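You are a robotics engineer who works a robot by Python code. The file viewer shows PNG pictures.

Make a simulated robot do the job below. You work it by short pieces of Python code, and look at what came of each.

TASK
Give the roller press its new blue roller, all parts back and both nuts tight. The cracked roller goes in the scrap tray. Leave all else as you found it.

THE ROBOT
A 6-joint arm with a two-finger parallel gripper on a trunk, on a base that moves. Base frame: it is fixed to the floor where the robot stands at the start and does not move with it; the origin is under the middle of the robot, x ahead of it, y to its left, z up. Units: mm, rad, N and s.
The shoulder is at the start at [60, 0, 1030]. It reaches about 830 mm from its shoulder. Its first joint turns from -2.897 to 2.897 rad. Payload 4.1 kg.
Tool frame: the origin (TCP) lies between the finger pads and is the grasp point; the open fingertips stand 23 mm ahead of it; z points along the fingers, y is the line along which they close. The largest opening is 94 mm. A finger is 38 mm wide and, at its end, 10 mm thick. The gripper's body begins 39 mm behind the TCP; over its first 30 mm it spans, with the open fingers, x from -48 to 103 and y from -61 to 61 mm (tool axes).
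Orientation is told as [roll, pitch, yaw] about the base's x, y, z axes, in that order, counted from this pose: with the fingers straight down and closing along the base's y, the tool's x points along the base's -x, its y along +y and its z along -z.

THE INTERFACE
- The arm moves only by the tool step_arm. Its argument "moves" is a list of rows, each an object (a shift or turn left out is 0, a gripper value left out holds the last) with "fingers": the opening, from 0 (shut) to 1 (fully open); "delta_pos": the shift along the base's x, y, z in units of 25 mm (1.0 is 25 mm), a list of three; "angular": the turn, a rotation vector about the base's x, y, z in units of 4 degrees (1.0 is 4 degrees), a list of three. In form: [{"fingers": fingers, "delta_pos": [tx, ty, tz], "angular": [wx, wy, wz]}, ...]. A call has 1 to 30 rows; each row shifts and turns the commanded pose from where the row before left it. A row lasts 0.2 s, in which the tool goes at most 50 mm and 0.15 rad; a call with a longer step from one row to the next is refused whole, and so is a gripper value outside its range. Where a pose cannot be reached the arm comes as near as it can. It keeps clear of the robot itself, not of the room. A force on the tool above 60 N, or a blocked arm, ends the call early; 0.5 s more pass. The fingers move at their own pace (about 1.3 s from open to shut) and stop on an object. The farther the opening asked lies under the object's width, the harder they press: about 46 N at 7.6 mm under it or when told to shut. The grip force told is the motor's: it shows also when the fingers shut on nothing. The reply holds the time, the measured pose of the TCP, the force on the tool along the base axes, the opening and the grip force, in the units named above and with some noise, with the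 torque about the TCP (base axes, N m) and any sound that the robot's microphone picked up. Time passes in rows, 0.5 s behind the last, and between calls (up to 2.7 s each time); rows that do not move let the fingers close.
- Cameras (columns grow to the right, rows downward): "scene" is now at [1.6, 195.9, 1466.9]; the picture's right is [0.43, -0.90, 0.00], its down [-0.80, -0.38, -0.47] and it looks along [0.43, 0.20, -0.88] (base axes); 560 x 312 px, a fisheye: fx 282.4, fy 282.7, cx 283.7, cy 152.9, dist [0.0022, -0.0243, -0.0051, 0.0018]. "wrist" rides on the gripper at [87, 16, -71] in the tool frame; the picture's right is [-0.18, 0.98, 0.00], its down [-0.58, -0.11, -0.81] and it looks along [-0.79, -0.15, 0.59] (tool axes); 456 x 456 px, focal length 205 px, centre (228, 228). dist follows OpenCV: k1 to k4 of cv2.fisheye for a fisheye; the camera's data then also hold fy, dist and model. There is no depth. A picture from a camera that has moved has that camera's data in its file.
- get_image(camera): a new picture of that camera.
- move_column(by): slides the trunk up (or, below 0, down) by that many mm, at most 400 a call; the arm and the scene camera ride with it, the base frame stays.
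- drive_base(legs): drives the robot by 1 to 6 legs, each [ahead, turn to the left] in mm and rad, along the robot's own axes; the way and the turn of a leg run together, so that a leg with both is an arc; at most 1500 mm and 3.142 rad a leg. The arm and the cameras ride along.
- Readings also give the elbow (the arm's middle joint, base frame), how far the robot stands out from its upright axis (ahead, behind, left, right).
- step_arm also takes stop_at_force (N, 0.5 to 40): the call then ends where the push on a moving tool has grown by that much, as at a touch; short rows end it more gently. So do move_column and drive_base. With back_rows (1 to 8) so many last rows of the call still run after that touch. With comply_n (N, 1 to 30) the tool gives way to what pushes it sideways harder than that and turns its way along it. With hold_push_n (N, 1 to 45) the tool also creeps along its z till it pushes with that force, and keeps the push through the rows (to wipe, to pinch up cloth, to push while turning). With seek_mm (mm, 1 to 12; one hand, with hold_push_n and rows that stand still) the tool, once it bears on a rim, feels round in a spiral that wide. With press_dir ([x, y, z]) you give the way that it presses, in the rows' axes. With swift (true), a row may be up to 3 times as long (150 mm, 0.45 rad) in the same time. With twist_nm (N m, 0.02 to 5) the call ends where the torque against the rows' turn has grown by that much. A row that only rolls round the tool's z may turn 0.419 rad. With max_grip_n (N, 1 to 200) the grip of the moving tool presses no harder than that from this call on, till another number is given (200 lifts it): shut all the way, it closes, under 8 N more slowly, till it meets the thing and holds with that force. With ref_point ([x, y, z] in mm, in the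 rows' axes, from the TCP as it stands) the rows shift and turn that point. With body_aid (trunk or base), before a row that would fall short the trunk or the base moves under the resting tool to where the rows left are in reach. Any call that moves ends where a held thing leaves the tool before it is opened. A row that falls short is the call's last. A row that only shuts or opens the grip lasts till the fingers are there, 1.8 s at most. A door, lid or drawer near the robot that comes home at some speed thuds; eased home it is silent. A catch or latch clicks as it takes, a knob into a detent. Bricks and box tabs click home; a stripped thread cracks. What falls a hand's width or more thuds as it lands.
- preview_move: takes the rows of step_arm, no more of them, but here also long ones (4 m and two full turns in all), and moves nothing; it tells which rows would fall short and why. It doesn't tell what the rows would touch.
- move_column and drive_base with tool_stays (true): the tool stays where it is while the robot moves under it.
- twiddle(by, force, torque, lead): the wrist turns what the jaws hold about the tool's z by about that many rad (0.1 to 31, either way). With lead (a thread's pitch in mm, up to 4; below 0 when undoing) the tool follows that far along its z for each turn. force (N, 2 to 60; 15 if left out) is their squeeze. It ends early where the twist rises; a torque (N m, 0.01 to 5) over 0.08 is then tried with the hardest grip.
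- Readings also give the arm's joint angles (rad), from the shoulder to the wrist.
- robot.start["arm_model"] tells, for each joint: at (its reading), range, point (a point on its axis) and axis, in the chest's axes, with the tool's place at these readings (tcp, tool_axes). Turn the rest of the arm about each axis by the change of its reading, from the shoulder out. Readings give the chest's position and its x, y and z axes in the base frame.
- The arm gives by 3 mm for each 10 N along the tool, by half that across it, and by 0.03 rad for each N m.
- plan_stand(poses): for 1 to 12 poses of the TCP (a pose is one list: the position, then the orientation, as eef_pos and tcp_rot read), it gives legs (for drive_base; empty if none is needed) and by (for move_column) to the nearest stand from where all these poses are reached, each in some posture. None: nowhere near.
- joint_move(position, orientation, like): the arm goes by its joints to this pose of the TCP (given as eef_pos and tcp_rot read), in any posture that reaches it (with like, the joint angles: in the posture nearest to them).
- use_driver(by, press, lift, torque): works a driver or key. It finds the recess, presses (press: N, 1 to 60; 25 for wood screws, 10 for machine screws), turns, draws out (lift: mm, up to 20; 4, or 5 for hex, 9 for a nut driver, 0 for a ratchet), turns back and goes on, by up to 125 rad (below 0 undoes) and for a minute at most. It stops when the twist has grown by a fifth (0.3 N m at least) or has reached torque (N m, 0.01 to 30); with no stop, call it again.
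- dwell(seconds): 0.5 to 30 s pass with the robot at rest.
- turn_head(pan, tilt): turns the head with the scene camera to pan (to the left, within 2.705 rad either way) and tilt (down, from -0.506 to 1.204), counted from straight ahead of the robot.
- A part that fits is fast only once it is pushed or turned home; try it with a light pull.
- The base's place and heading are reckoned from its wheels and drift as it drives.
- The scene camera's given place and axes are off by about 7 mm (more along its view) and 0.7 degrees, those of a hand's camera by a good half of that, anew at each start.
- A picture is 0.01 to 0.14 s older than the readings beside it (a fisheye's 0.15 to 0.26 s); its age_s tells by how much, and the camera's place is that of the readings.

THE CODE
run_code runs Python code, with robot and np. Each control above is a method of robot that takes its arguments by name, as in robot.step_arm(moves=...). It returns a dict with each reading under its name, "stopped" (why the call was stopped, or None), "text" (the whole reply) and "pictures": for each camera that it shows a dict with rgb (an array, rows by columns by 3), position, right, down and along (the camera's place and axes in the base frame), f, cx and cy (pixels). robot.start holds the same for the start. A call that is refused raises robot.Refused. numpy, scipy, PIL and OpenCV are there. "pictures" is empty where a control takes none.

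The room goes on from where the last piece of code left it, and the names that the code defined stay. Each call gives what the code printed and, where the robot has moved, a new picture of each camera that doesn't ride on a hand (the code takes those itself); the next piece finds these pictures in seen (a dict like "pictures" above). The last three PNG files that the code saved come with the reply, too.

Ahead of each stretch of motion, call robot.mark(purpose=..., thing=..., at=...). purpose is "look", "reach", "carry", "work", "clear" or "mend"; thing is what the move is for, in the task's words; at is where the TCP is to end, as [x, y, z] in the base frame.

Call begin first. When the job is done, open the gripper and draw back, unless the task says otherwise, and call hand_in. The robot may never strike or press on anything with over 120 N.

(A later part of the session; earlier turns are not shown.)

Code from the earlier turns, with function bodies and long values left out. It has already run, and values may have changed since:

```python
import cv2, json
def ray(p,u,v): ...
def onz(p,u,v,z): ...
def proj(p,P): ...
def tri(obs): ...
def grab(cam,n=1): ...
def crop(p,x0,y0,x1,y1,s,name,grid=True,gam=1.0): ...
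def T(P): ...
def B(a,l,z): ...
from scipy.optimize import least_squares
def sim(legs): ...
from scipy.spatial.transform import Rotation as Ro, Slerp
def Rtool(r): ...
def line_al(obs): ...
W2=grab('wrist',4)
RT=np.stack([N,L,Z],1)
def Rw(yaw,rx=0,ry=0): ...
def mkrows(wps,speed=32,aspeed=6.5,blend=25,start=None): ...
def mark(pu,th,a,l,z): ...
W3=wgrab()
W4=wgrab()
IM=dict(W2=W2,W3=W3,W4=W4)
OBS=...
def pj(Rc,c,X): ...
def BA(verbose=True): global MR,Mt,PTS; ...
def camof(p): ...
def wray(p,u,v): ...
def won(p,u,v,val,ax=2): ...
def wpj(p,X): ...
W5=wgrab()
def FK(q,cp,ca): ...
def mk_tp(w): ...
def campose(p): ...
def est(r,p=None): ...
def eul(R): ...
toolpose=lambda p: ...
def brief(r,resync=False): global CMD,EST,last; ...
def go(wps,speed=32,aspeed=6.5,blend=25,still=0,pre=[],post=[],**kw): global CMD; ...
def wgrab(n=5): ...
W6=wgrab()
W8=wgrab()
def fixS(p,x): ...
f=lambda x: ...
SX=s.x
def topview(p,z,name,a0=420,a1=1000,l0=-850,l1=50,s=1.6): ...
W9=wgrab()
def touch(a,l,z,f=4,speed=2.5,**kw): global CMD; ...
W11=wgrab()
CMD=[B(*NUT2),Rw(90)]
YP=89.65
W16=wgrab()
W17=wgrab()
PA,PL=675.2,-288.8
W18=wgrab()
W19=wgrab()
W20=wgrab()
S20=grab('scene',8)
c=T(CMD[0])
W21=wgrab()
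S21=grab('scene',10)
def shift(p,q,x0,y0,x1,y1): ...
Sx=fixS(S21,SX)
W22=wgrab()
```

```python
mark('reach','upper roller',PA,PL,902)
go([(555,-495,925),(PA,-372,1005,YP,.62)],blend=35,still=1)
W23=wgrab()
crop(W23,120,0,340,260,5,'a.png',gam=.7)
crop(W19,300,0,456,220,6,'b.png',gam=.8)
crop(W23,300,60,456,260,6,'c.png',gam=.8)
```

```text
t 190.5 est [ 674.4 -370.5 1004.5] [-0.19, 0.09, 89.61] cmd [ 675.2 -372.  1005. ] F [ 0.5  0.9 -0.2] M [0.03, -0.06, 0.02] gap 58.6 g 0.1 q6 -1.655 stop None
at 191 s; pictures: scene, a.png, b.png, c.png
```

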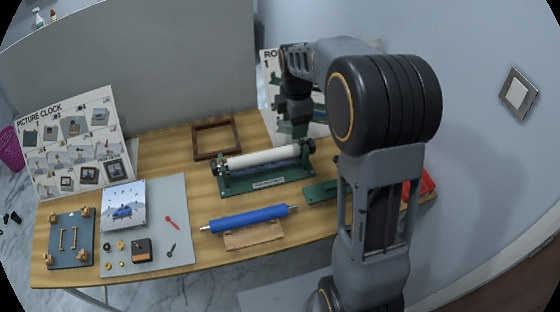

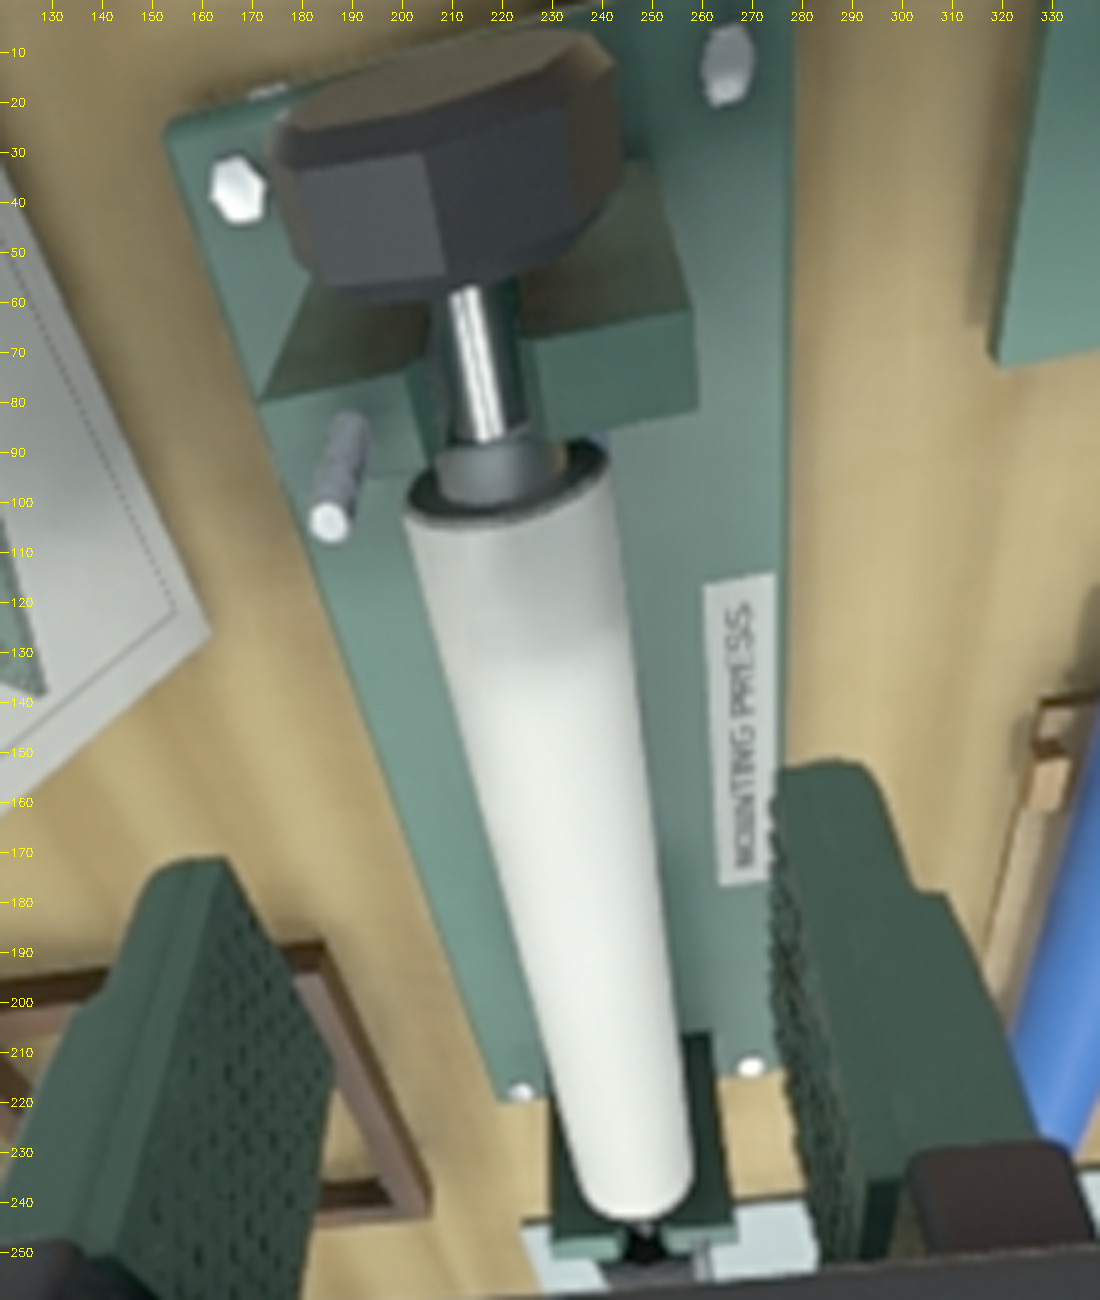

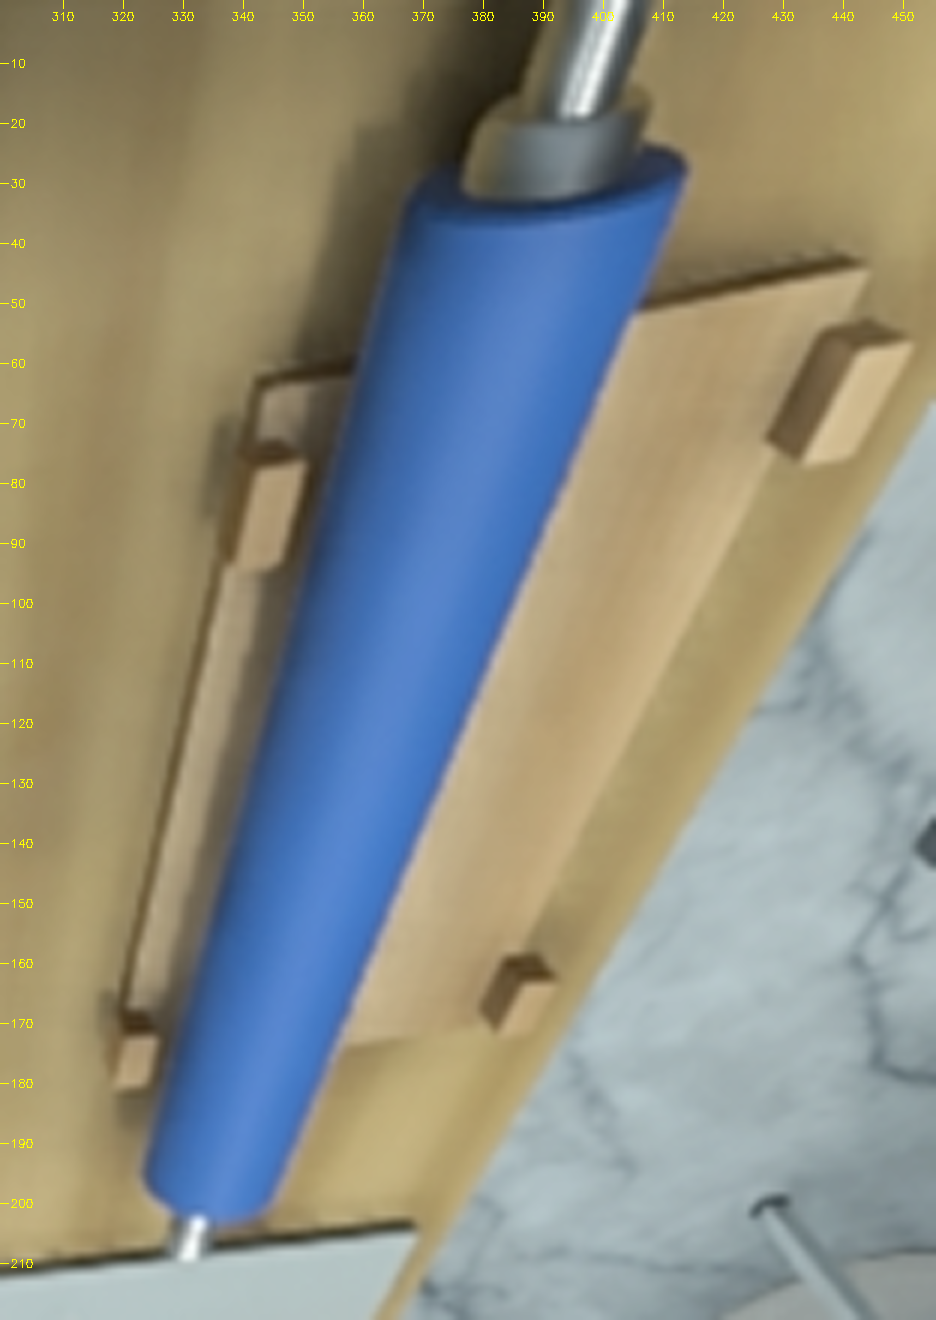

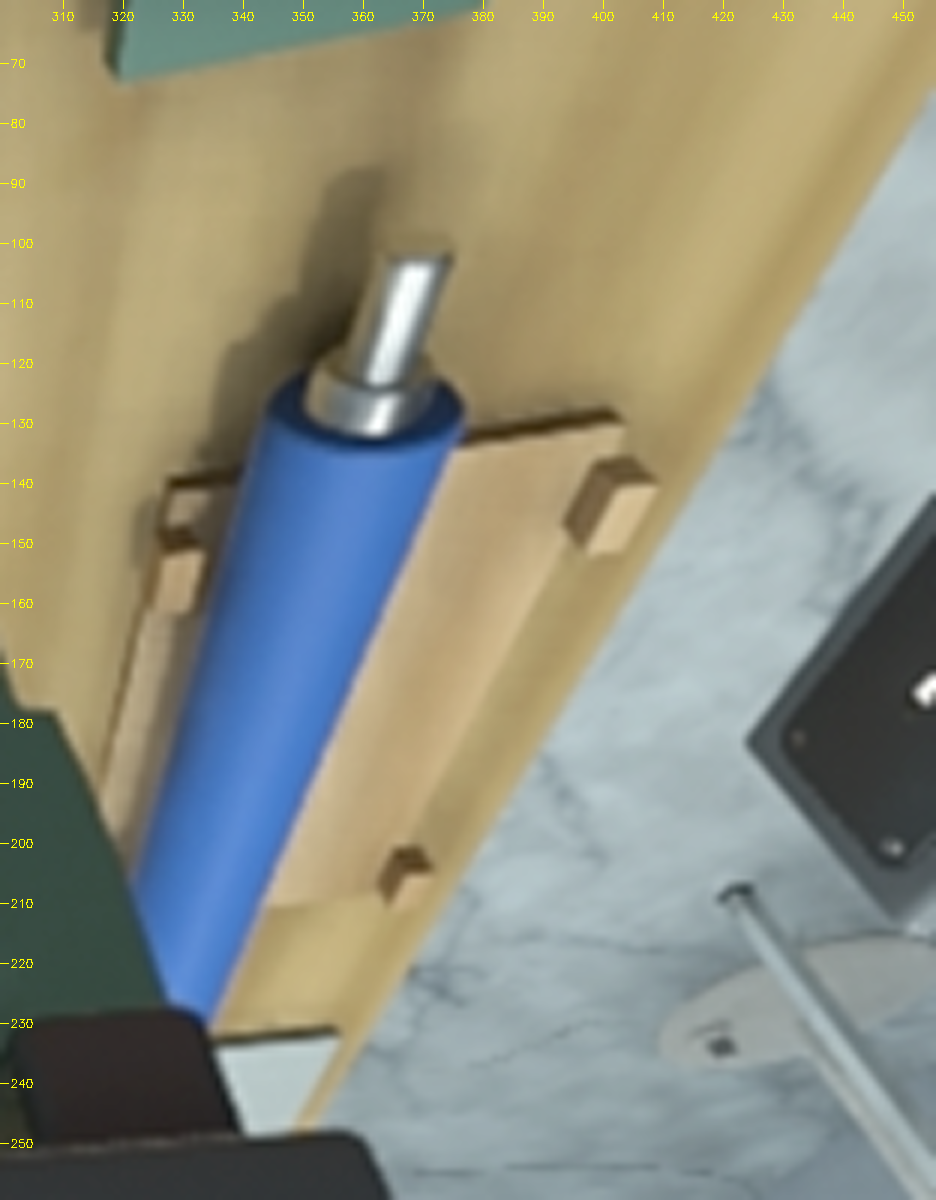

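```python
IM.update(W18=W18,W19=W19,W23=W23)
OBS['studR']+=[('W23',185.3,104.2)];OBS['screwBR']+=[('W23',167.2,37.5)];OBS['screwR']+=[('W23',265.2,12.5)];OBS['screwL']+=[('W23',269.6,212.8),('W18',274.3,207),('W19',269.2,176)];OBS['screwBL']+=[('W23',224,217.8)]
OBS['lab3']+=[('W23',274.6,114),('W18',286.7,31.7),('W19',273.7,13.5)];OBS['lab4']+=[('W23',260.2,116.3)];OBS['lab1']+=[('W23',263.6,176.7)];OBS['lab2']+=[('W18',282.5,150),('W19',274,119)]
OBS['crFRo']=[('W19',451.5,56.3),('W23',409,139.7)]
OBS['crFRi']=[('W19',432.7,77),('W23',397,152)]
OBS['crFLi']=[('W19',382.5,171.7),('W23',364.7,210),('W17',394.5,187.5)]
OBS['crPl']=[('W19',444,44.3),('W23',403.5,129.7)]
OBS['crBRi']=[('W19',350.5,76),('W23',333.5,150.5),('W17',365.3,89.5),('W18',378.7,104.3)]
OBS['crBLo']=[('W19',318.5,181.2),('W17',326,197.3),('W18',331.5,213.3)]
BA(['studL','studR','crFRo','crFRi','crFLi','crPl','crBRi','crBLo','axR'])
print('mid block',[won(W2,u,v,PTS['crBRi'][2]) for u,v in[(286,20.5),(300,17.5),(286.5,29),(300.5,26.5)]])
from scipy.ndimage import map_coordinates
def rayd(p,uv,c):  # c: a,z at l=lc, da/dl, dz/dl
    o,d=wray(p,*uv);ax=np.array([c[2],1,c[3]]);n=np.cross(d,ax);n/=np.linalg.norm(n);return (np.array([c[0],c[5],c[1]])-o)@n
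def sil(p,c,ls,chan,sides=(1,-1),w=4):
    out=[];o=T(camof(p)[1]);ax=np.array([c[2],1,c[3]])
    def pt(l,s):
        C=np.array([c[0],c[5],c[1]])+ax*(l-c[5]);v=o-C;v-=ax*(v@ax)/(ax@ax);D=np.linalg.norm(v);v/=D;t=np.cross(ax,v)*s
        return wpj(p,C+c[4]*(v*c[4]/D+t*np.sqrt(1-(c[4]/D)**2))),wpj(p,C)
    for s in sides:
        for l in ls:
            e,cc=pt(l,s);tn=pt(l+1,s)[0]-e;n=np.array([tn[1],-tn[0]])/np.linalg.norm(tn)
            if n@(e-cc)<0:n=-n
            if not(5<e[0]<450 and 5<e[1]<250):continue
            ts=np.arange(-w,w+.01,.25);g=map_coordinates(chan,[e[1]+n[1]*ts,e[0]+n[0]*ts],order=3);dg=-np.diff(g);k=dg.argmax()
            if 3<k<len(dg)-4 and dg[k]>2.5:
                ww=dg[k-4:k+5].clip(0);out.append((p,e+n*(ww@(ts[k-4:k+5]+.125)/ww.sum())))
    return out
def fitcyl(pts,c,fix=()):
    c=np.array(c,float);fr=[i for i in range(5) if i not in fix]
    def f(x):
        k=c.copy();k[fr]=x;return [abs(rayd(p,uv,k))-k[4] for p,uv in pts]
    s=least_squares(f,c[fr],loss='cauchy',f_scale=.4);c[fr]=s.x
    print('a %.1f z %.1f yaw %.2f tilt %.2f r %.1f'%(c[0],c[1],np.degrees(c[2]),np.degrees(c[3]),c[4]),'n',len(pts),'med',np.median(np.abs(s.fun)).round(2));return c
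blue=lambda p:p['rgb'][...,2].astype(float)-p['rgb'][...,0]
gray=lambda p:p['rgb'].astype(float).mean(2)
cb=[530.4,846,.006,0,17,-210]
for it in range(2):
    pts=sum([sil(p,cb,np.arange(-300,-120,10),blue(p)) for p in (W2,W8,W16,W17,W18,W19,W23)],[]);cb=fitcyl(pts,cb,fix=(3,))
pts=[(W23,uv) for uv in[(201,105),(209.5,135),(217.3,165),(226,200),(234.3,233),(242,100),(246,135),(250,165),(254.5,200),(258,230)]]+[(W5,(205,139.7)),(W5,(150,148.7)),(W6,(204,154.7)),(W6,(160,162)),(W3,(285,123)),(W3,(135,149))]
cu=fitcyl(pts,[PA,895,.006,0,16,PL],fix=(3,))
pts=[(W5,(205,118.6)),(W5,(130,131.3)),(W6,(205,131)),(W6,(160,138.3)),(W9,(230,98)),(W9,(390,66.5)),(W8,(230,61.5)),(W8,(300,23.5)),(W4,(200,90.7)),(W4,(150,100.7))]
co=fitcyl(pts,[PA,860,.006,0,cb[4],PL],fix=(2,3,4))
print([won(W23,u,v,912.2) for u,v in[(200,74),(226,67.5),(229.3,86.5),(259,81.3),(257.7,61),(171.5,80),(243.5,247),(252,246)]])
print('axle',won(W23,208,75,cu[1]),won(W23,224,72,cu[1]),'knob',won(W23,173,30,cu[1]),won(W23,244,25,cu[1]),won(W23,208,57,cu[1]+20))
```

```text
mount [0.06, -0.17, -0.28, -2.31, 1.77, 1.44] sd [0.06, 0.1, 0.1, 0.39, 0.31, 0.95] cost 32.3 hand [[18.4, 47.4, 22.9], [-18.2, 47.3, 23.0]]
studL [ 658.  -173.9  938.2] sd [0.4 0.3 1. ] [[0.2, 0.2], [0.2, 0.1], [0.3, 0.1], [-0.2, -0.2], [-0.1, -0.1], [-0.1, -0.0], [-0.4, 0.2]]
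axR [ 529.4 -336.7  846.1] sd [0.5 0.6 1.3] [[-0.2, 0.1], [-0.1, 0.1]]
studR [ 692.4 -403.7  938.2] sd [0.3 0.3 1. ] [[0.2, 0.6], [-0.2, -0.2], [-0.0, -0.2], [0.1, 0.2], [-0.2, -0.0], [0.1, 0.0]]
crFRo [ 461.3 -275.3  837.8] sd [2.3 0.7 2.5] [[-0.0, -0.0], [0.1, 0.0]]
crFRi [ 469.3 -260.5  839.1] sd [2.5 0.6 2.7] [[0.2, 0.1], [-0.3, -0.1]]
crFLi [ 466.3 -137.   833.6] sd [5.3 1.1 4. ] [[0.0, -0.0], [0.0, 0.0], [-0.0, -0.0]]
crPl [ 464.6 -282.1  825.5] sd [2.2 0.7 2.6] [[-0.1, -0.1], [0.2, 0.1]]
crBRi [ 549.1 -275.9  836.6] sd [1.6 0.4 2.3] [[0.2, -0.1], [0.2, 0.1], [-0.1, -0.2], [-0.2, 0.2]]
crBLo [ 560.1 -143.8  842. ] sd [4.8 2.2 4.4] [[0.2, -0.1], [-0.2, 0.2], [0.0, -0.0]]
mid block [array([ 506.7, -276.1,  836.6]), array([ 507.1, -260.8,  836.6]), array([ 514. , -275.2,  836.6]), array([ 514.8, -259.5,  836.6])]
a 530.1 z 844.6 yaw 0.48 tilt 0.00 r 16.7 n 232 med 0.23
a 530.1 z 844.7 yaw 0.48 tilt 0.00 r 16.6 n 233 med 0.18
a 674.7 z 893.6 yaw -0.02 tilt 0.00 r 16.8 n 16 med 0.18
a 674.8 z 858.0 yaw 0.34 tilt 0.00 r 16.6 n 10 med 0.12
[array([ 683.2, -409.8,  912.2]), array([ 665.6, -410.1,  912.2]), array([ 665.4, -399.1,  912.2]), array([ 644.9, -398.3,  912.2]), array([ 645. , -409.7,  912.2]), array([ 703.2, -410.1,  912.2]), array([ 682.6, -181.5,  912.2]), array([ 669.4, -182.1,  912.2])]
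axle [ 680.7 -402.9  893.6] [ 668.6 -402.5  893.6] knob [ 696.5 -430.8  893.6] [ 651.1 -424.6  893.6] [ 675.5 -417.9  913.6]
at 191 s; pictures: none, as the robot has not moved
```

```python
def ang(P,a0): d=P[[0,2]]-[a0,893];return round(float(np.degrees(np.arctan2(d[0],d[1]))),1),round(float(np.hypot(*d)),1)
def oncyl(p,u,v,r,a0,z0=893):
    o,d=wray(p,u,v);oo=o[[0,2]]-[a0,z0];dd=d[[0,2]];A=dd@dd;Bq=oo@dd;D=Bq*Bq-A*(oo@oo-r*r);t=(-Bq-np.sqrt(max(D,0)))/A;return o+t*d
for p,uvs,a0 in [(W4,[(248,92),(250.3,109.5),(252,135),(253,147)],676),(W5,[(261,124.3),(262,126.5),(264.3,148.2)],676),(W8,[(157.5,110),(159,134),(174.5,163)],676),(W23,[(179,33),(204,30),(232.5,20.5),(242.5,13)],674.3),(W11,[(177.5,91),(183.5,119.5),(192,135)],674.3)]:
    print([(ang(P,a0),round(P[1])) for P in [oncyl(p,*uv,23.5,a0) for uv in uvs]])
Rt=Rw(YP,0,-22.5);print(T(Rt[:,2]),T(Rt[:,0]))
```

```text
[((-85.2, 23.5), -147), ((-45.5, 23.5), -147), ((-0.4, 23.5), -148), ((34.6, 23.5), -147)]
[((-94.8, 23.5), -147), ((-87.0, 23.5), -147), ((-45.0, 23.5), -147)]
[((81.6, 23.5), -149), ((43.4, 23.5), -148), ((-2.2, 23.5), -147)]
[((41.2, 23.5), -431), ((-0.2, 23.5), -431), ((-44.6, 23.5), -430), ((-76.2, 23.5), -431)]
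[((-43.7, 23.5), -430), ((-0.9, 23.5), -431), ((38.6, 23.5), -430)]
[ 0.4  0.  -0.9] [-0. -1. -0.]
at 191 s; pictures: none, as the robot has not moved
```

```python
Rt=RT@Ro.from_euler('z',YP-90,degrees=True).as_matrix()@RT.T@Rw(90,0,-22.5);zt=T(Rt[:,2]);ax=np.array([PA,PL,893.]);g=ax-11*zt
mark('reach','upper roller',*g)
go([(*(g-55*zt),Rt,.58),(*(g-15*zt),)],speed=24,aspeed=5,blend=25,post=mkrows([tuple(g)],speed=8,start=(B(*(g-15*zt)),Rt)),still=1)
W24=wgrab()
go([],pre=[dict(fingers=0)],still=2)
W25=wgrab()
crop(W24,60,0,400,280,3,'a.png',gam=.7);crop(W25,60,0,400,280,3,'b.png',gam=.7)
```

```text
t 193.2 est [ 669.9 -289.6  902.2] [-0.02, -22.39, 89.51] cmd [ 671.  -288.8  903.2] F [0.5 0.1 0.2] M [0.01, 0.03, -0.01] gap 54.7 g 0.1 q6 -1.319 stop None
t 194.6 est [ 671.4 -289.   902.8] [0.0, -22.53, 89.57] cmd [ 671.  -288.8  903.2] Fm [ 0.9 -0.1  0.7] M [0.26, 0.1, 0.15] gap 33.4 g 46.0 q6 -1.316 stop None
at 195 s; pictures: scene, a.png, b.png
```

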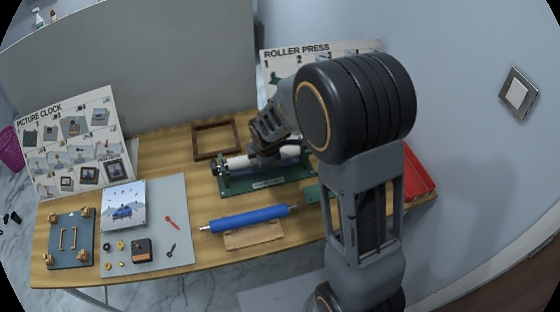

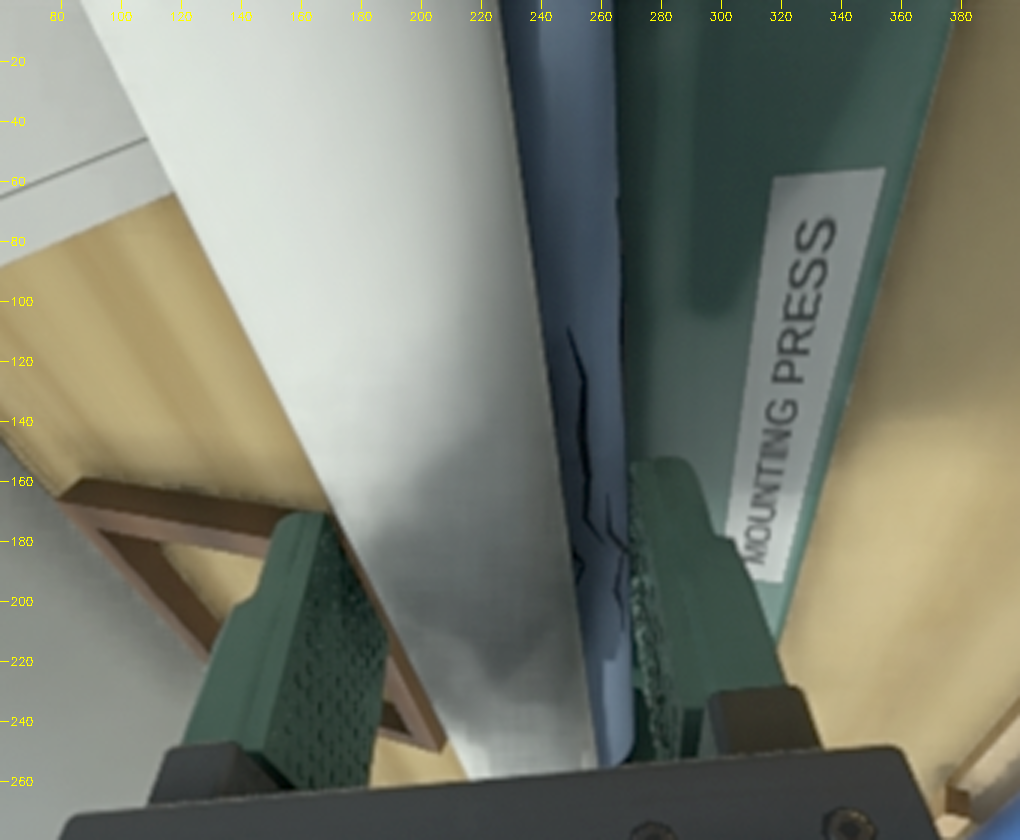

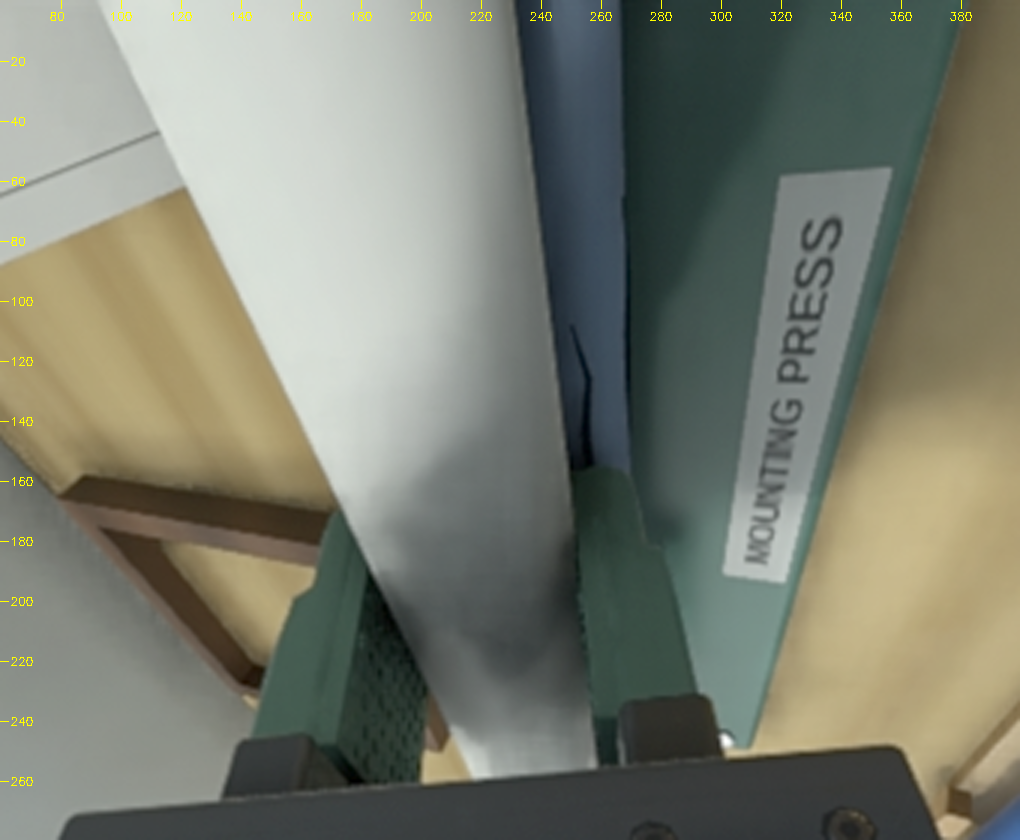

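```python
mark('carry','upper roller',484,-475,852)
r=go([(g[0],g[1],g[2]+28)],speed=5,stop_at_force=16)
if not r['stopped']:
    go([(g[0],g[1],995),(484,-475,945,YP),(484,-475,863)],blend=32,speed=26,still=2)
    W26=wgrab();S26=grab('scene',6)
    crop(W26,60,0,400,280,3,'a.png',gam=.7);crop(S26,190,120,420,260,7,'c.png',gam=.7)
```

```text
t 196.7 est [ 671.1 -289.   931.1] [0.01, -22.3, 89.56] cmd [ 671.  -288.8  931.2] F [-0.1 -0.1 -4.7] M [0.02, 0.04, 0.02] gap 33.4 g 45.8 q6 -1.353 stop None
t 200.8 est [ 483.  -474.4  861.9] [-0.05, 0.05, 89.54] cmd [ 484. -475.  863.] Fm [ 0.7 -0.1 -4.8] M [-0.03, -0.0, 0.05] gap 33.4 g 45.4 q6 -2.079 stop None
at 201 s; pictures: scene, a.png, c.png
```

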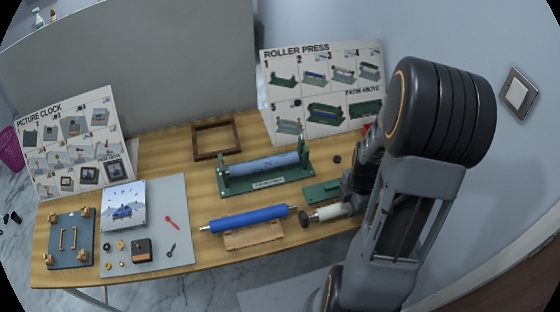

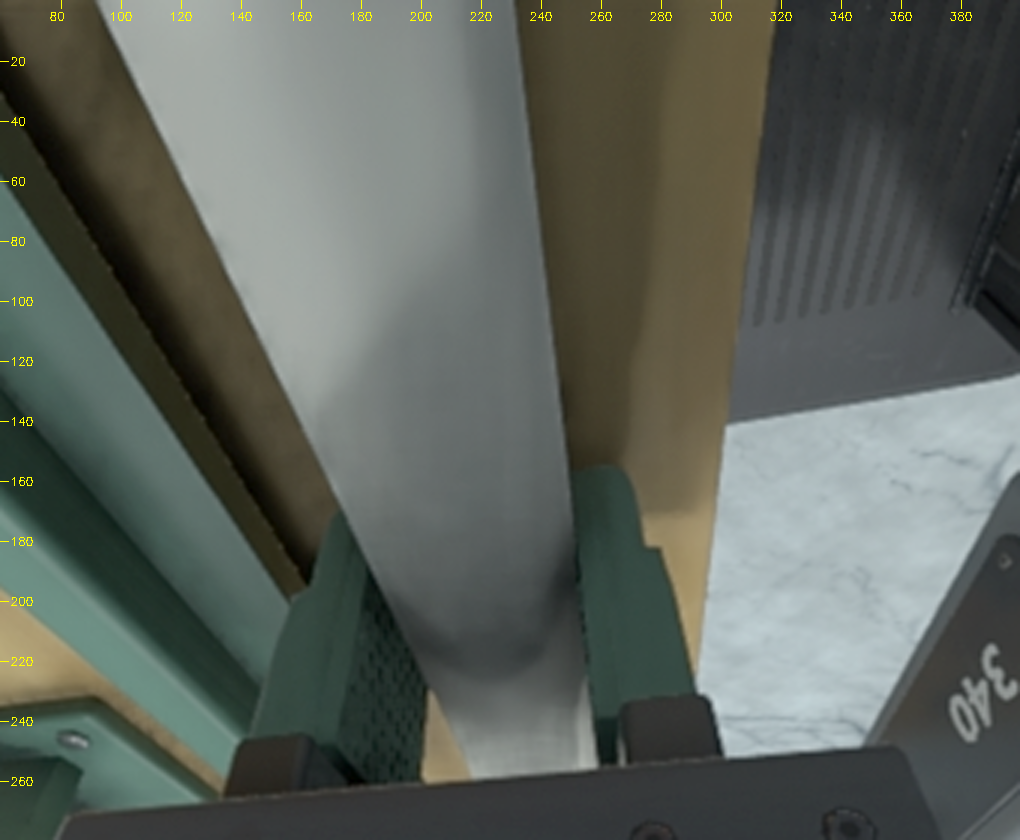

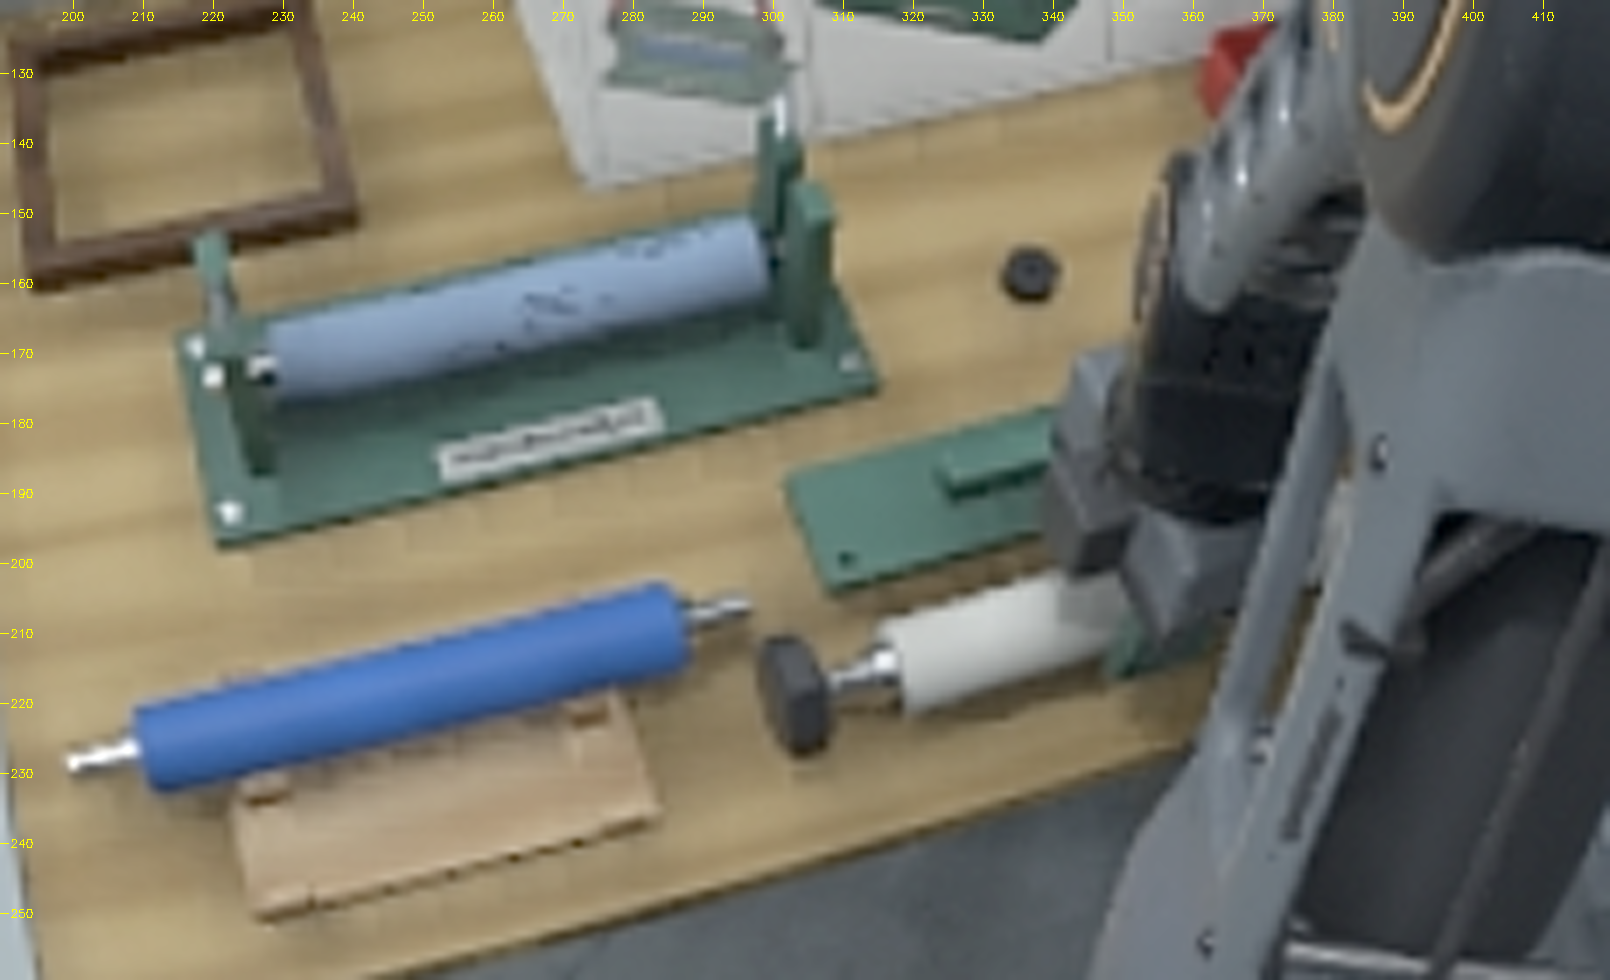

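```python
touch(484,-475,848,f=6,speed=2)
W27=wgrab();UR=tuple(T(CMD[0]))
mark('clear','upper roller',484,-475,930)
go([],pre=[dict(fingers=.52)],still=2)
W28=wgrab()
crop(W27,0,0,400,280,3,'a.png',gam=.7);crop(W28,0,0,400,280,3,'b.png',gam=.7)
```

```text
t 203.1 est [ 482.3 -475.   850.8] [0.13, 0.03, 89.47] cmd [ 482.3 -475.   850.8] F [0.2 1.1 1.2] M [0.94, -0.06, 0.04] gap 33.4 g 45.9 q6 -2.086 stop stopped in row 9: the force on the tool changed by as much as was asked; the commanded pose now lies on the row's line, as far along as the tool got
  >> stopped in row 9: the force on the tool changed by as much as was asked; the commanded pose now lies on the row's line, as far along as the tool got
t 204.6 est [ 482.3 -474.8  850.8] [0.17, 0.03, 89.53] cmd [ 484.  -475.   850.8] Fm [ 0.1 -0.  -0.2] M [-0.01, -0.01, 0.01] gap 49.2 g 0.1 q6 -2.089 stop None
at 205 s; pictures: scene, a.png, b.png
```

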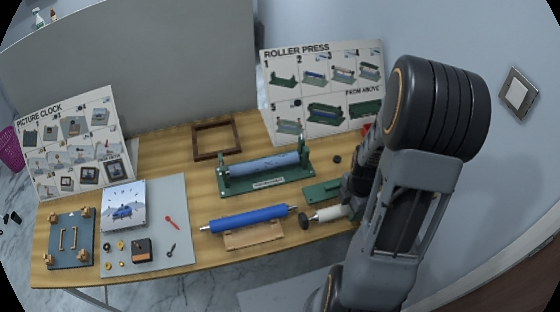

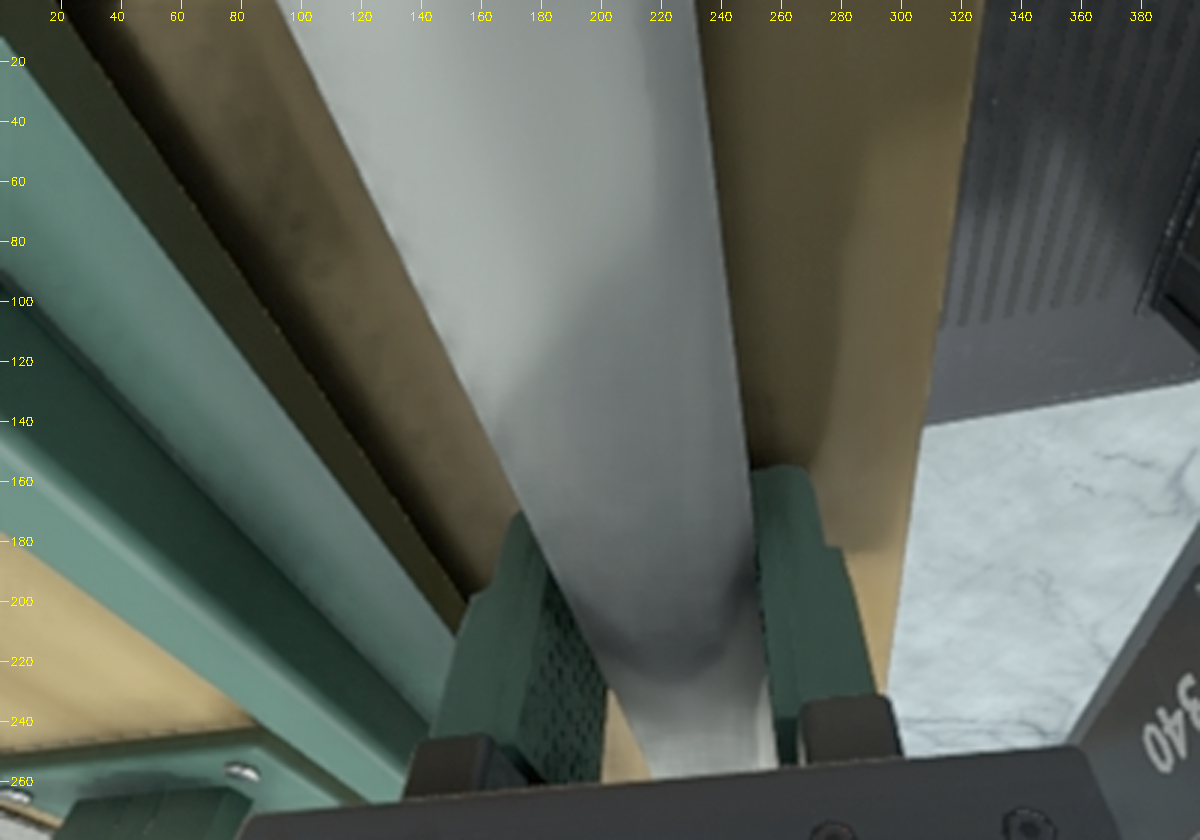

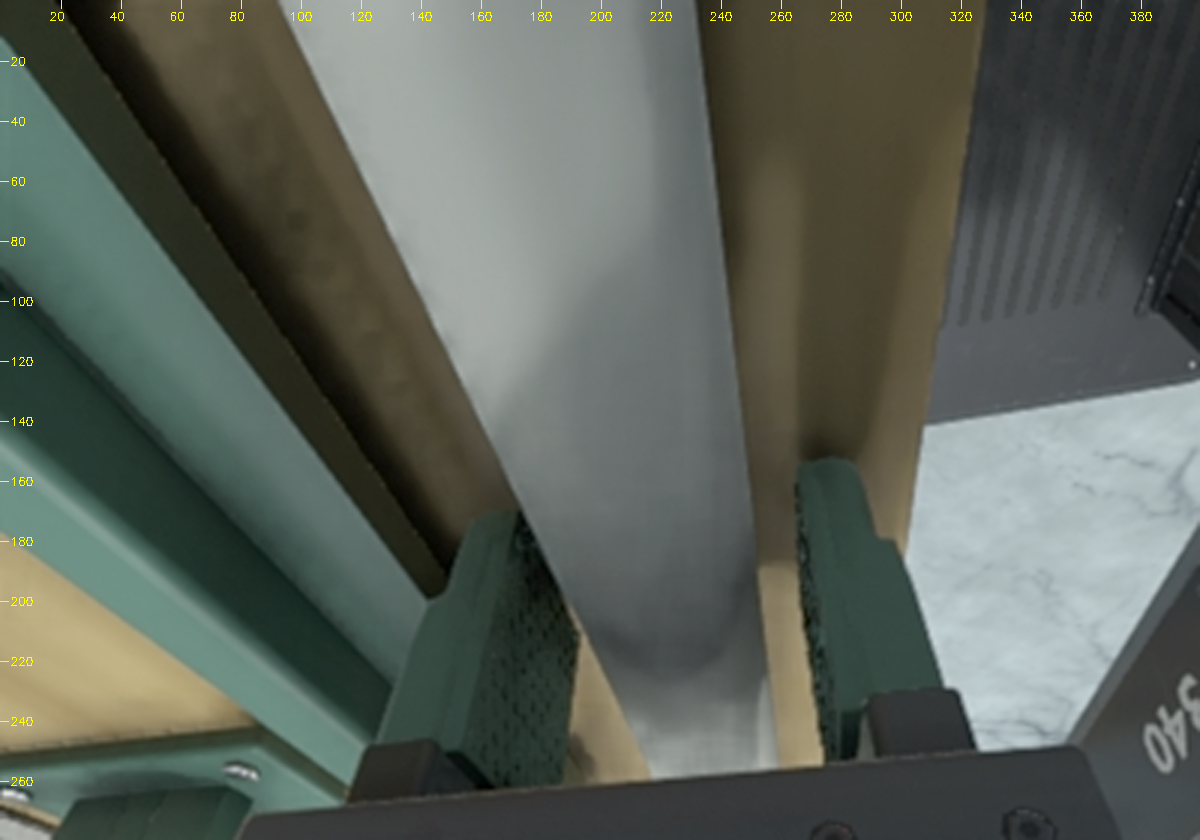

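```python
mark('reach','cracked roller',PA,PL,871)
go([(484,-475,925),(640,-385,995),(PA,-360,992,YP,.6)],blend=35,still=1)
W29=wgrab()
go([(PA,PL,975),(PA,PL,905)],blend=25,speed=24,still=1)
W30=wgrab();S30=grab('scene',6)
crop(W29,120,0,340,260,5,'a.png',gam=.7);crop(W30,60,0,400,280,3,'b.png',gam=.7);crop(S30,190,90,340,210,8,'c.png',gam=.7)
```

```text
t 207.6 est [ 674.4 -359.6  991.6] [-0.07, 0.16, 89.95] cmd [ 675.2 -360.   992. ] F [-0.1 -0.9  0.7] M [-0.03, -0.03, 0.01] gap 56.4 g 0.0 q6 -1.637 stop None
t 209.5 est [ 674.7 -289.3  904.6] [-0.06, 0.17, 89.95] cmd [ 675.2 -288.8  905. ] F [ 0.7 -0.5  0.8] M [-0.02, 0.03, -0.01] gap 56.4 g 0.0 q6 -1.482 stop None
at 210 s; pictures: scene, a.png, b.png, c.png
```

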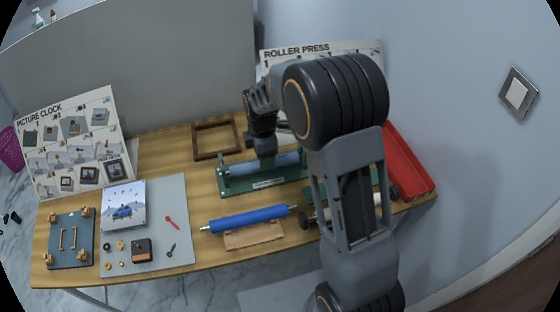

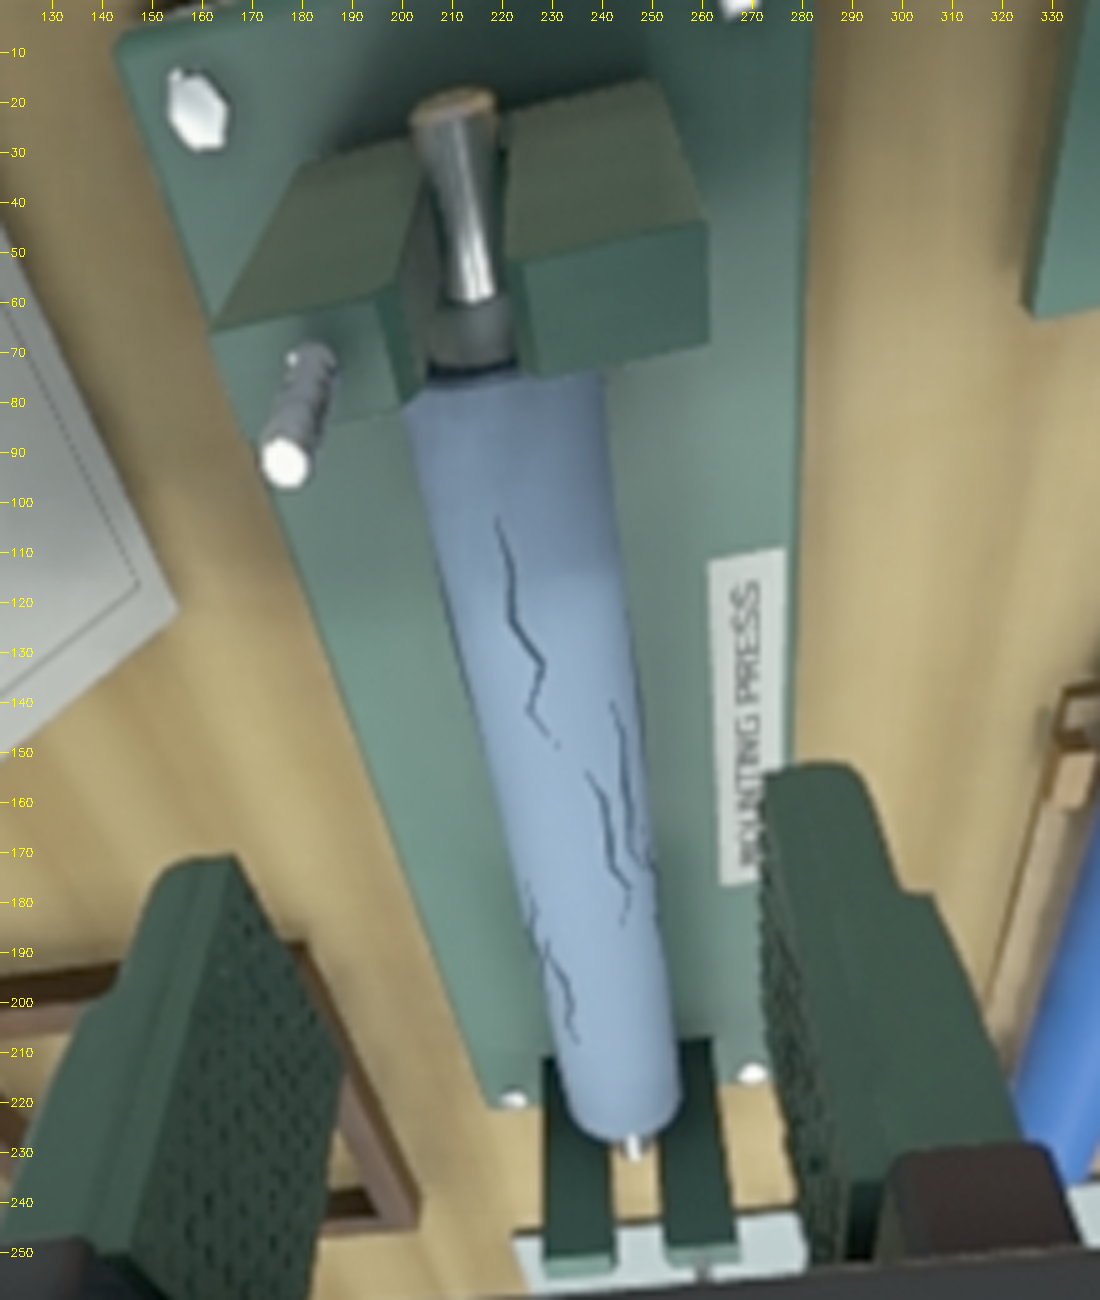

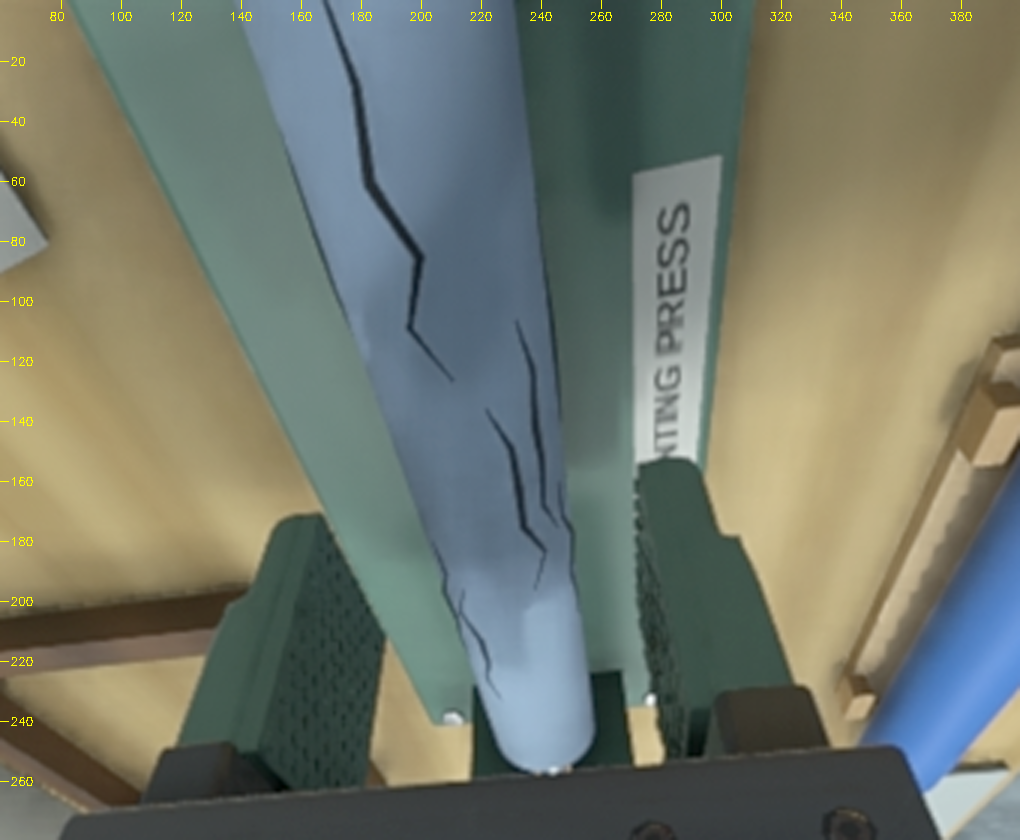

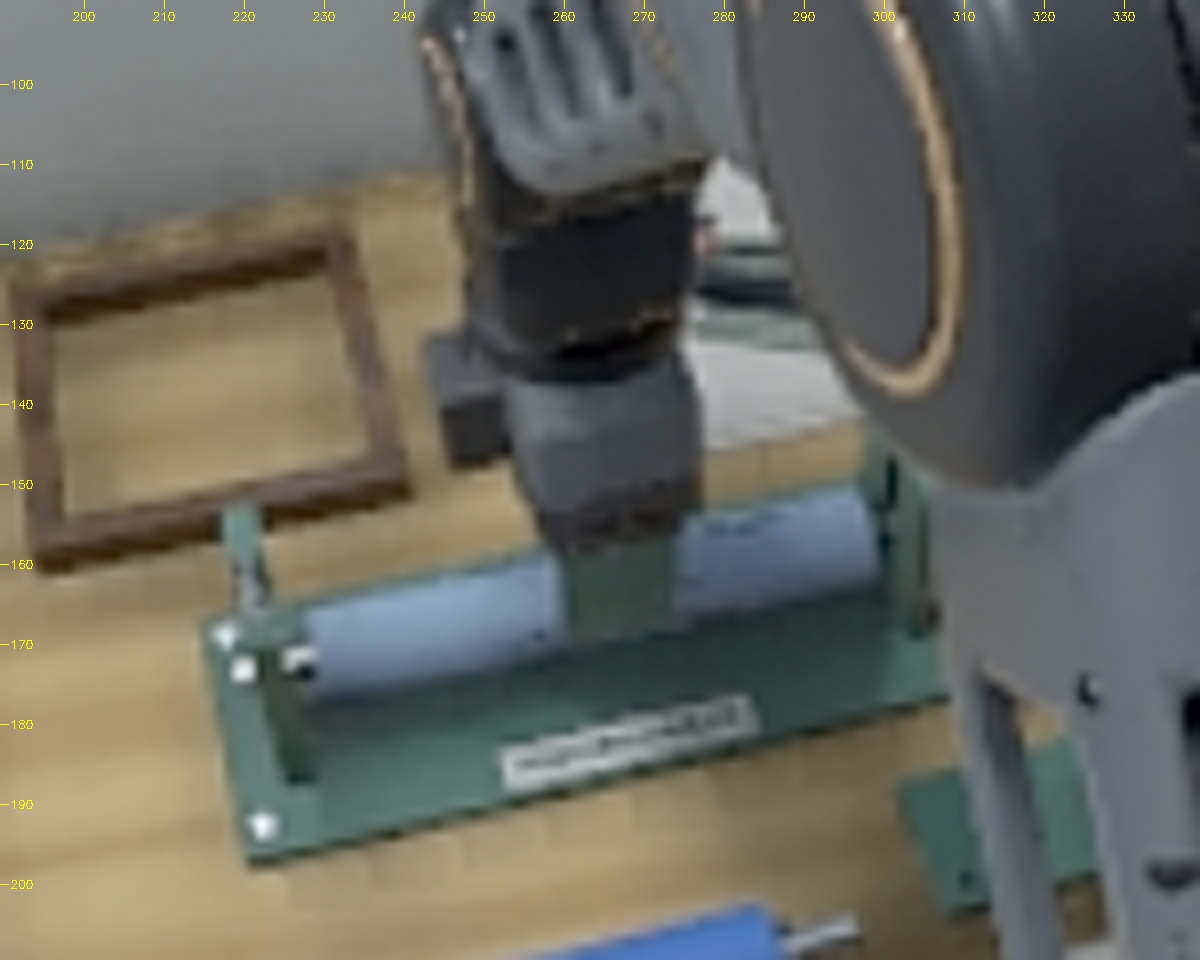

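```python
r=touch(PA,PL,871,f=6,speed=5)
if not r['stopped']:
    W31=wgrab()
    go([],pre=[dict(fingers=0)],still=1)
    W32=wgrab()
    mark('carry','cracked roller',600,-695,855)
    r=go([(PA,PL,935)],speed=5,stop_at_force=16)
    W33=wgrab()
    crop(W32,60,0,400,280,3,'a.png',gam=.7)
topview(S30,860,'b.png',400,800,-850,-560,2.9)
topview(W2,860,'c.png',400,800,-850,-560,2.9)
for o in ([(W2,75,214),(W9,10.5,202)],[(W3,39,202),(W9,69,195.3),(W11,53,180.5)],[(W3,48.5,188.5),(W9,78,178),(W11,65,161)]):
    A=np.zeros((3,3));b=np.zeros(3)
    for p,u,v in o:
        c,d=wray(p,u,v);M=np.eye(3)-np.outer(d,d);A+=M;b+=M@c
    print(np.linalg.solve(A,b))
```

```text
t 211.6 est [ 674.7 -289.1  872.5] [-0.03, 0.22, 89.95] cmd [ 675.2 -288.8  871. ] F [ 0.4  0.6 -0.4] M [0.01, -0.01, 0.01] gap 56.4 g 0.0 q6 -1.482 stop None
t 212.8 est [ 675.2 -288.9  872.5] [-0.03, 0.15, 89.89] cmd [ 675.2 -288.8  871. ] Fm [ 0.3 -0.1  0.3] M [0.38, -0.02, -0.05] gap 33.4 g 45.8 q6 -1.48 stop None
t 216.3 est [ 674.6 -289.   935.4] [-0.07, 0.2, 89.94] cmd [ 675.2 -288.8  935. ] F [-0.   0.7 -3.9] M [-0.01, -0.04, 0.01] gap 33.3 g 46.1 q6 -1.48 stop None
[ 745.6 -754.1  852.9]
[ 738.6 -633.5  866.2]
[ 736.3 -632.6  831.3]
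at 216 s; pictures: scene, a.png, b.png, c.png
```

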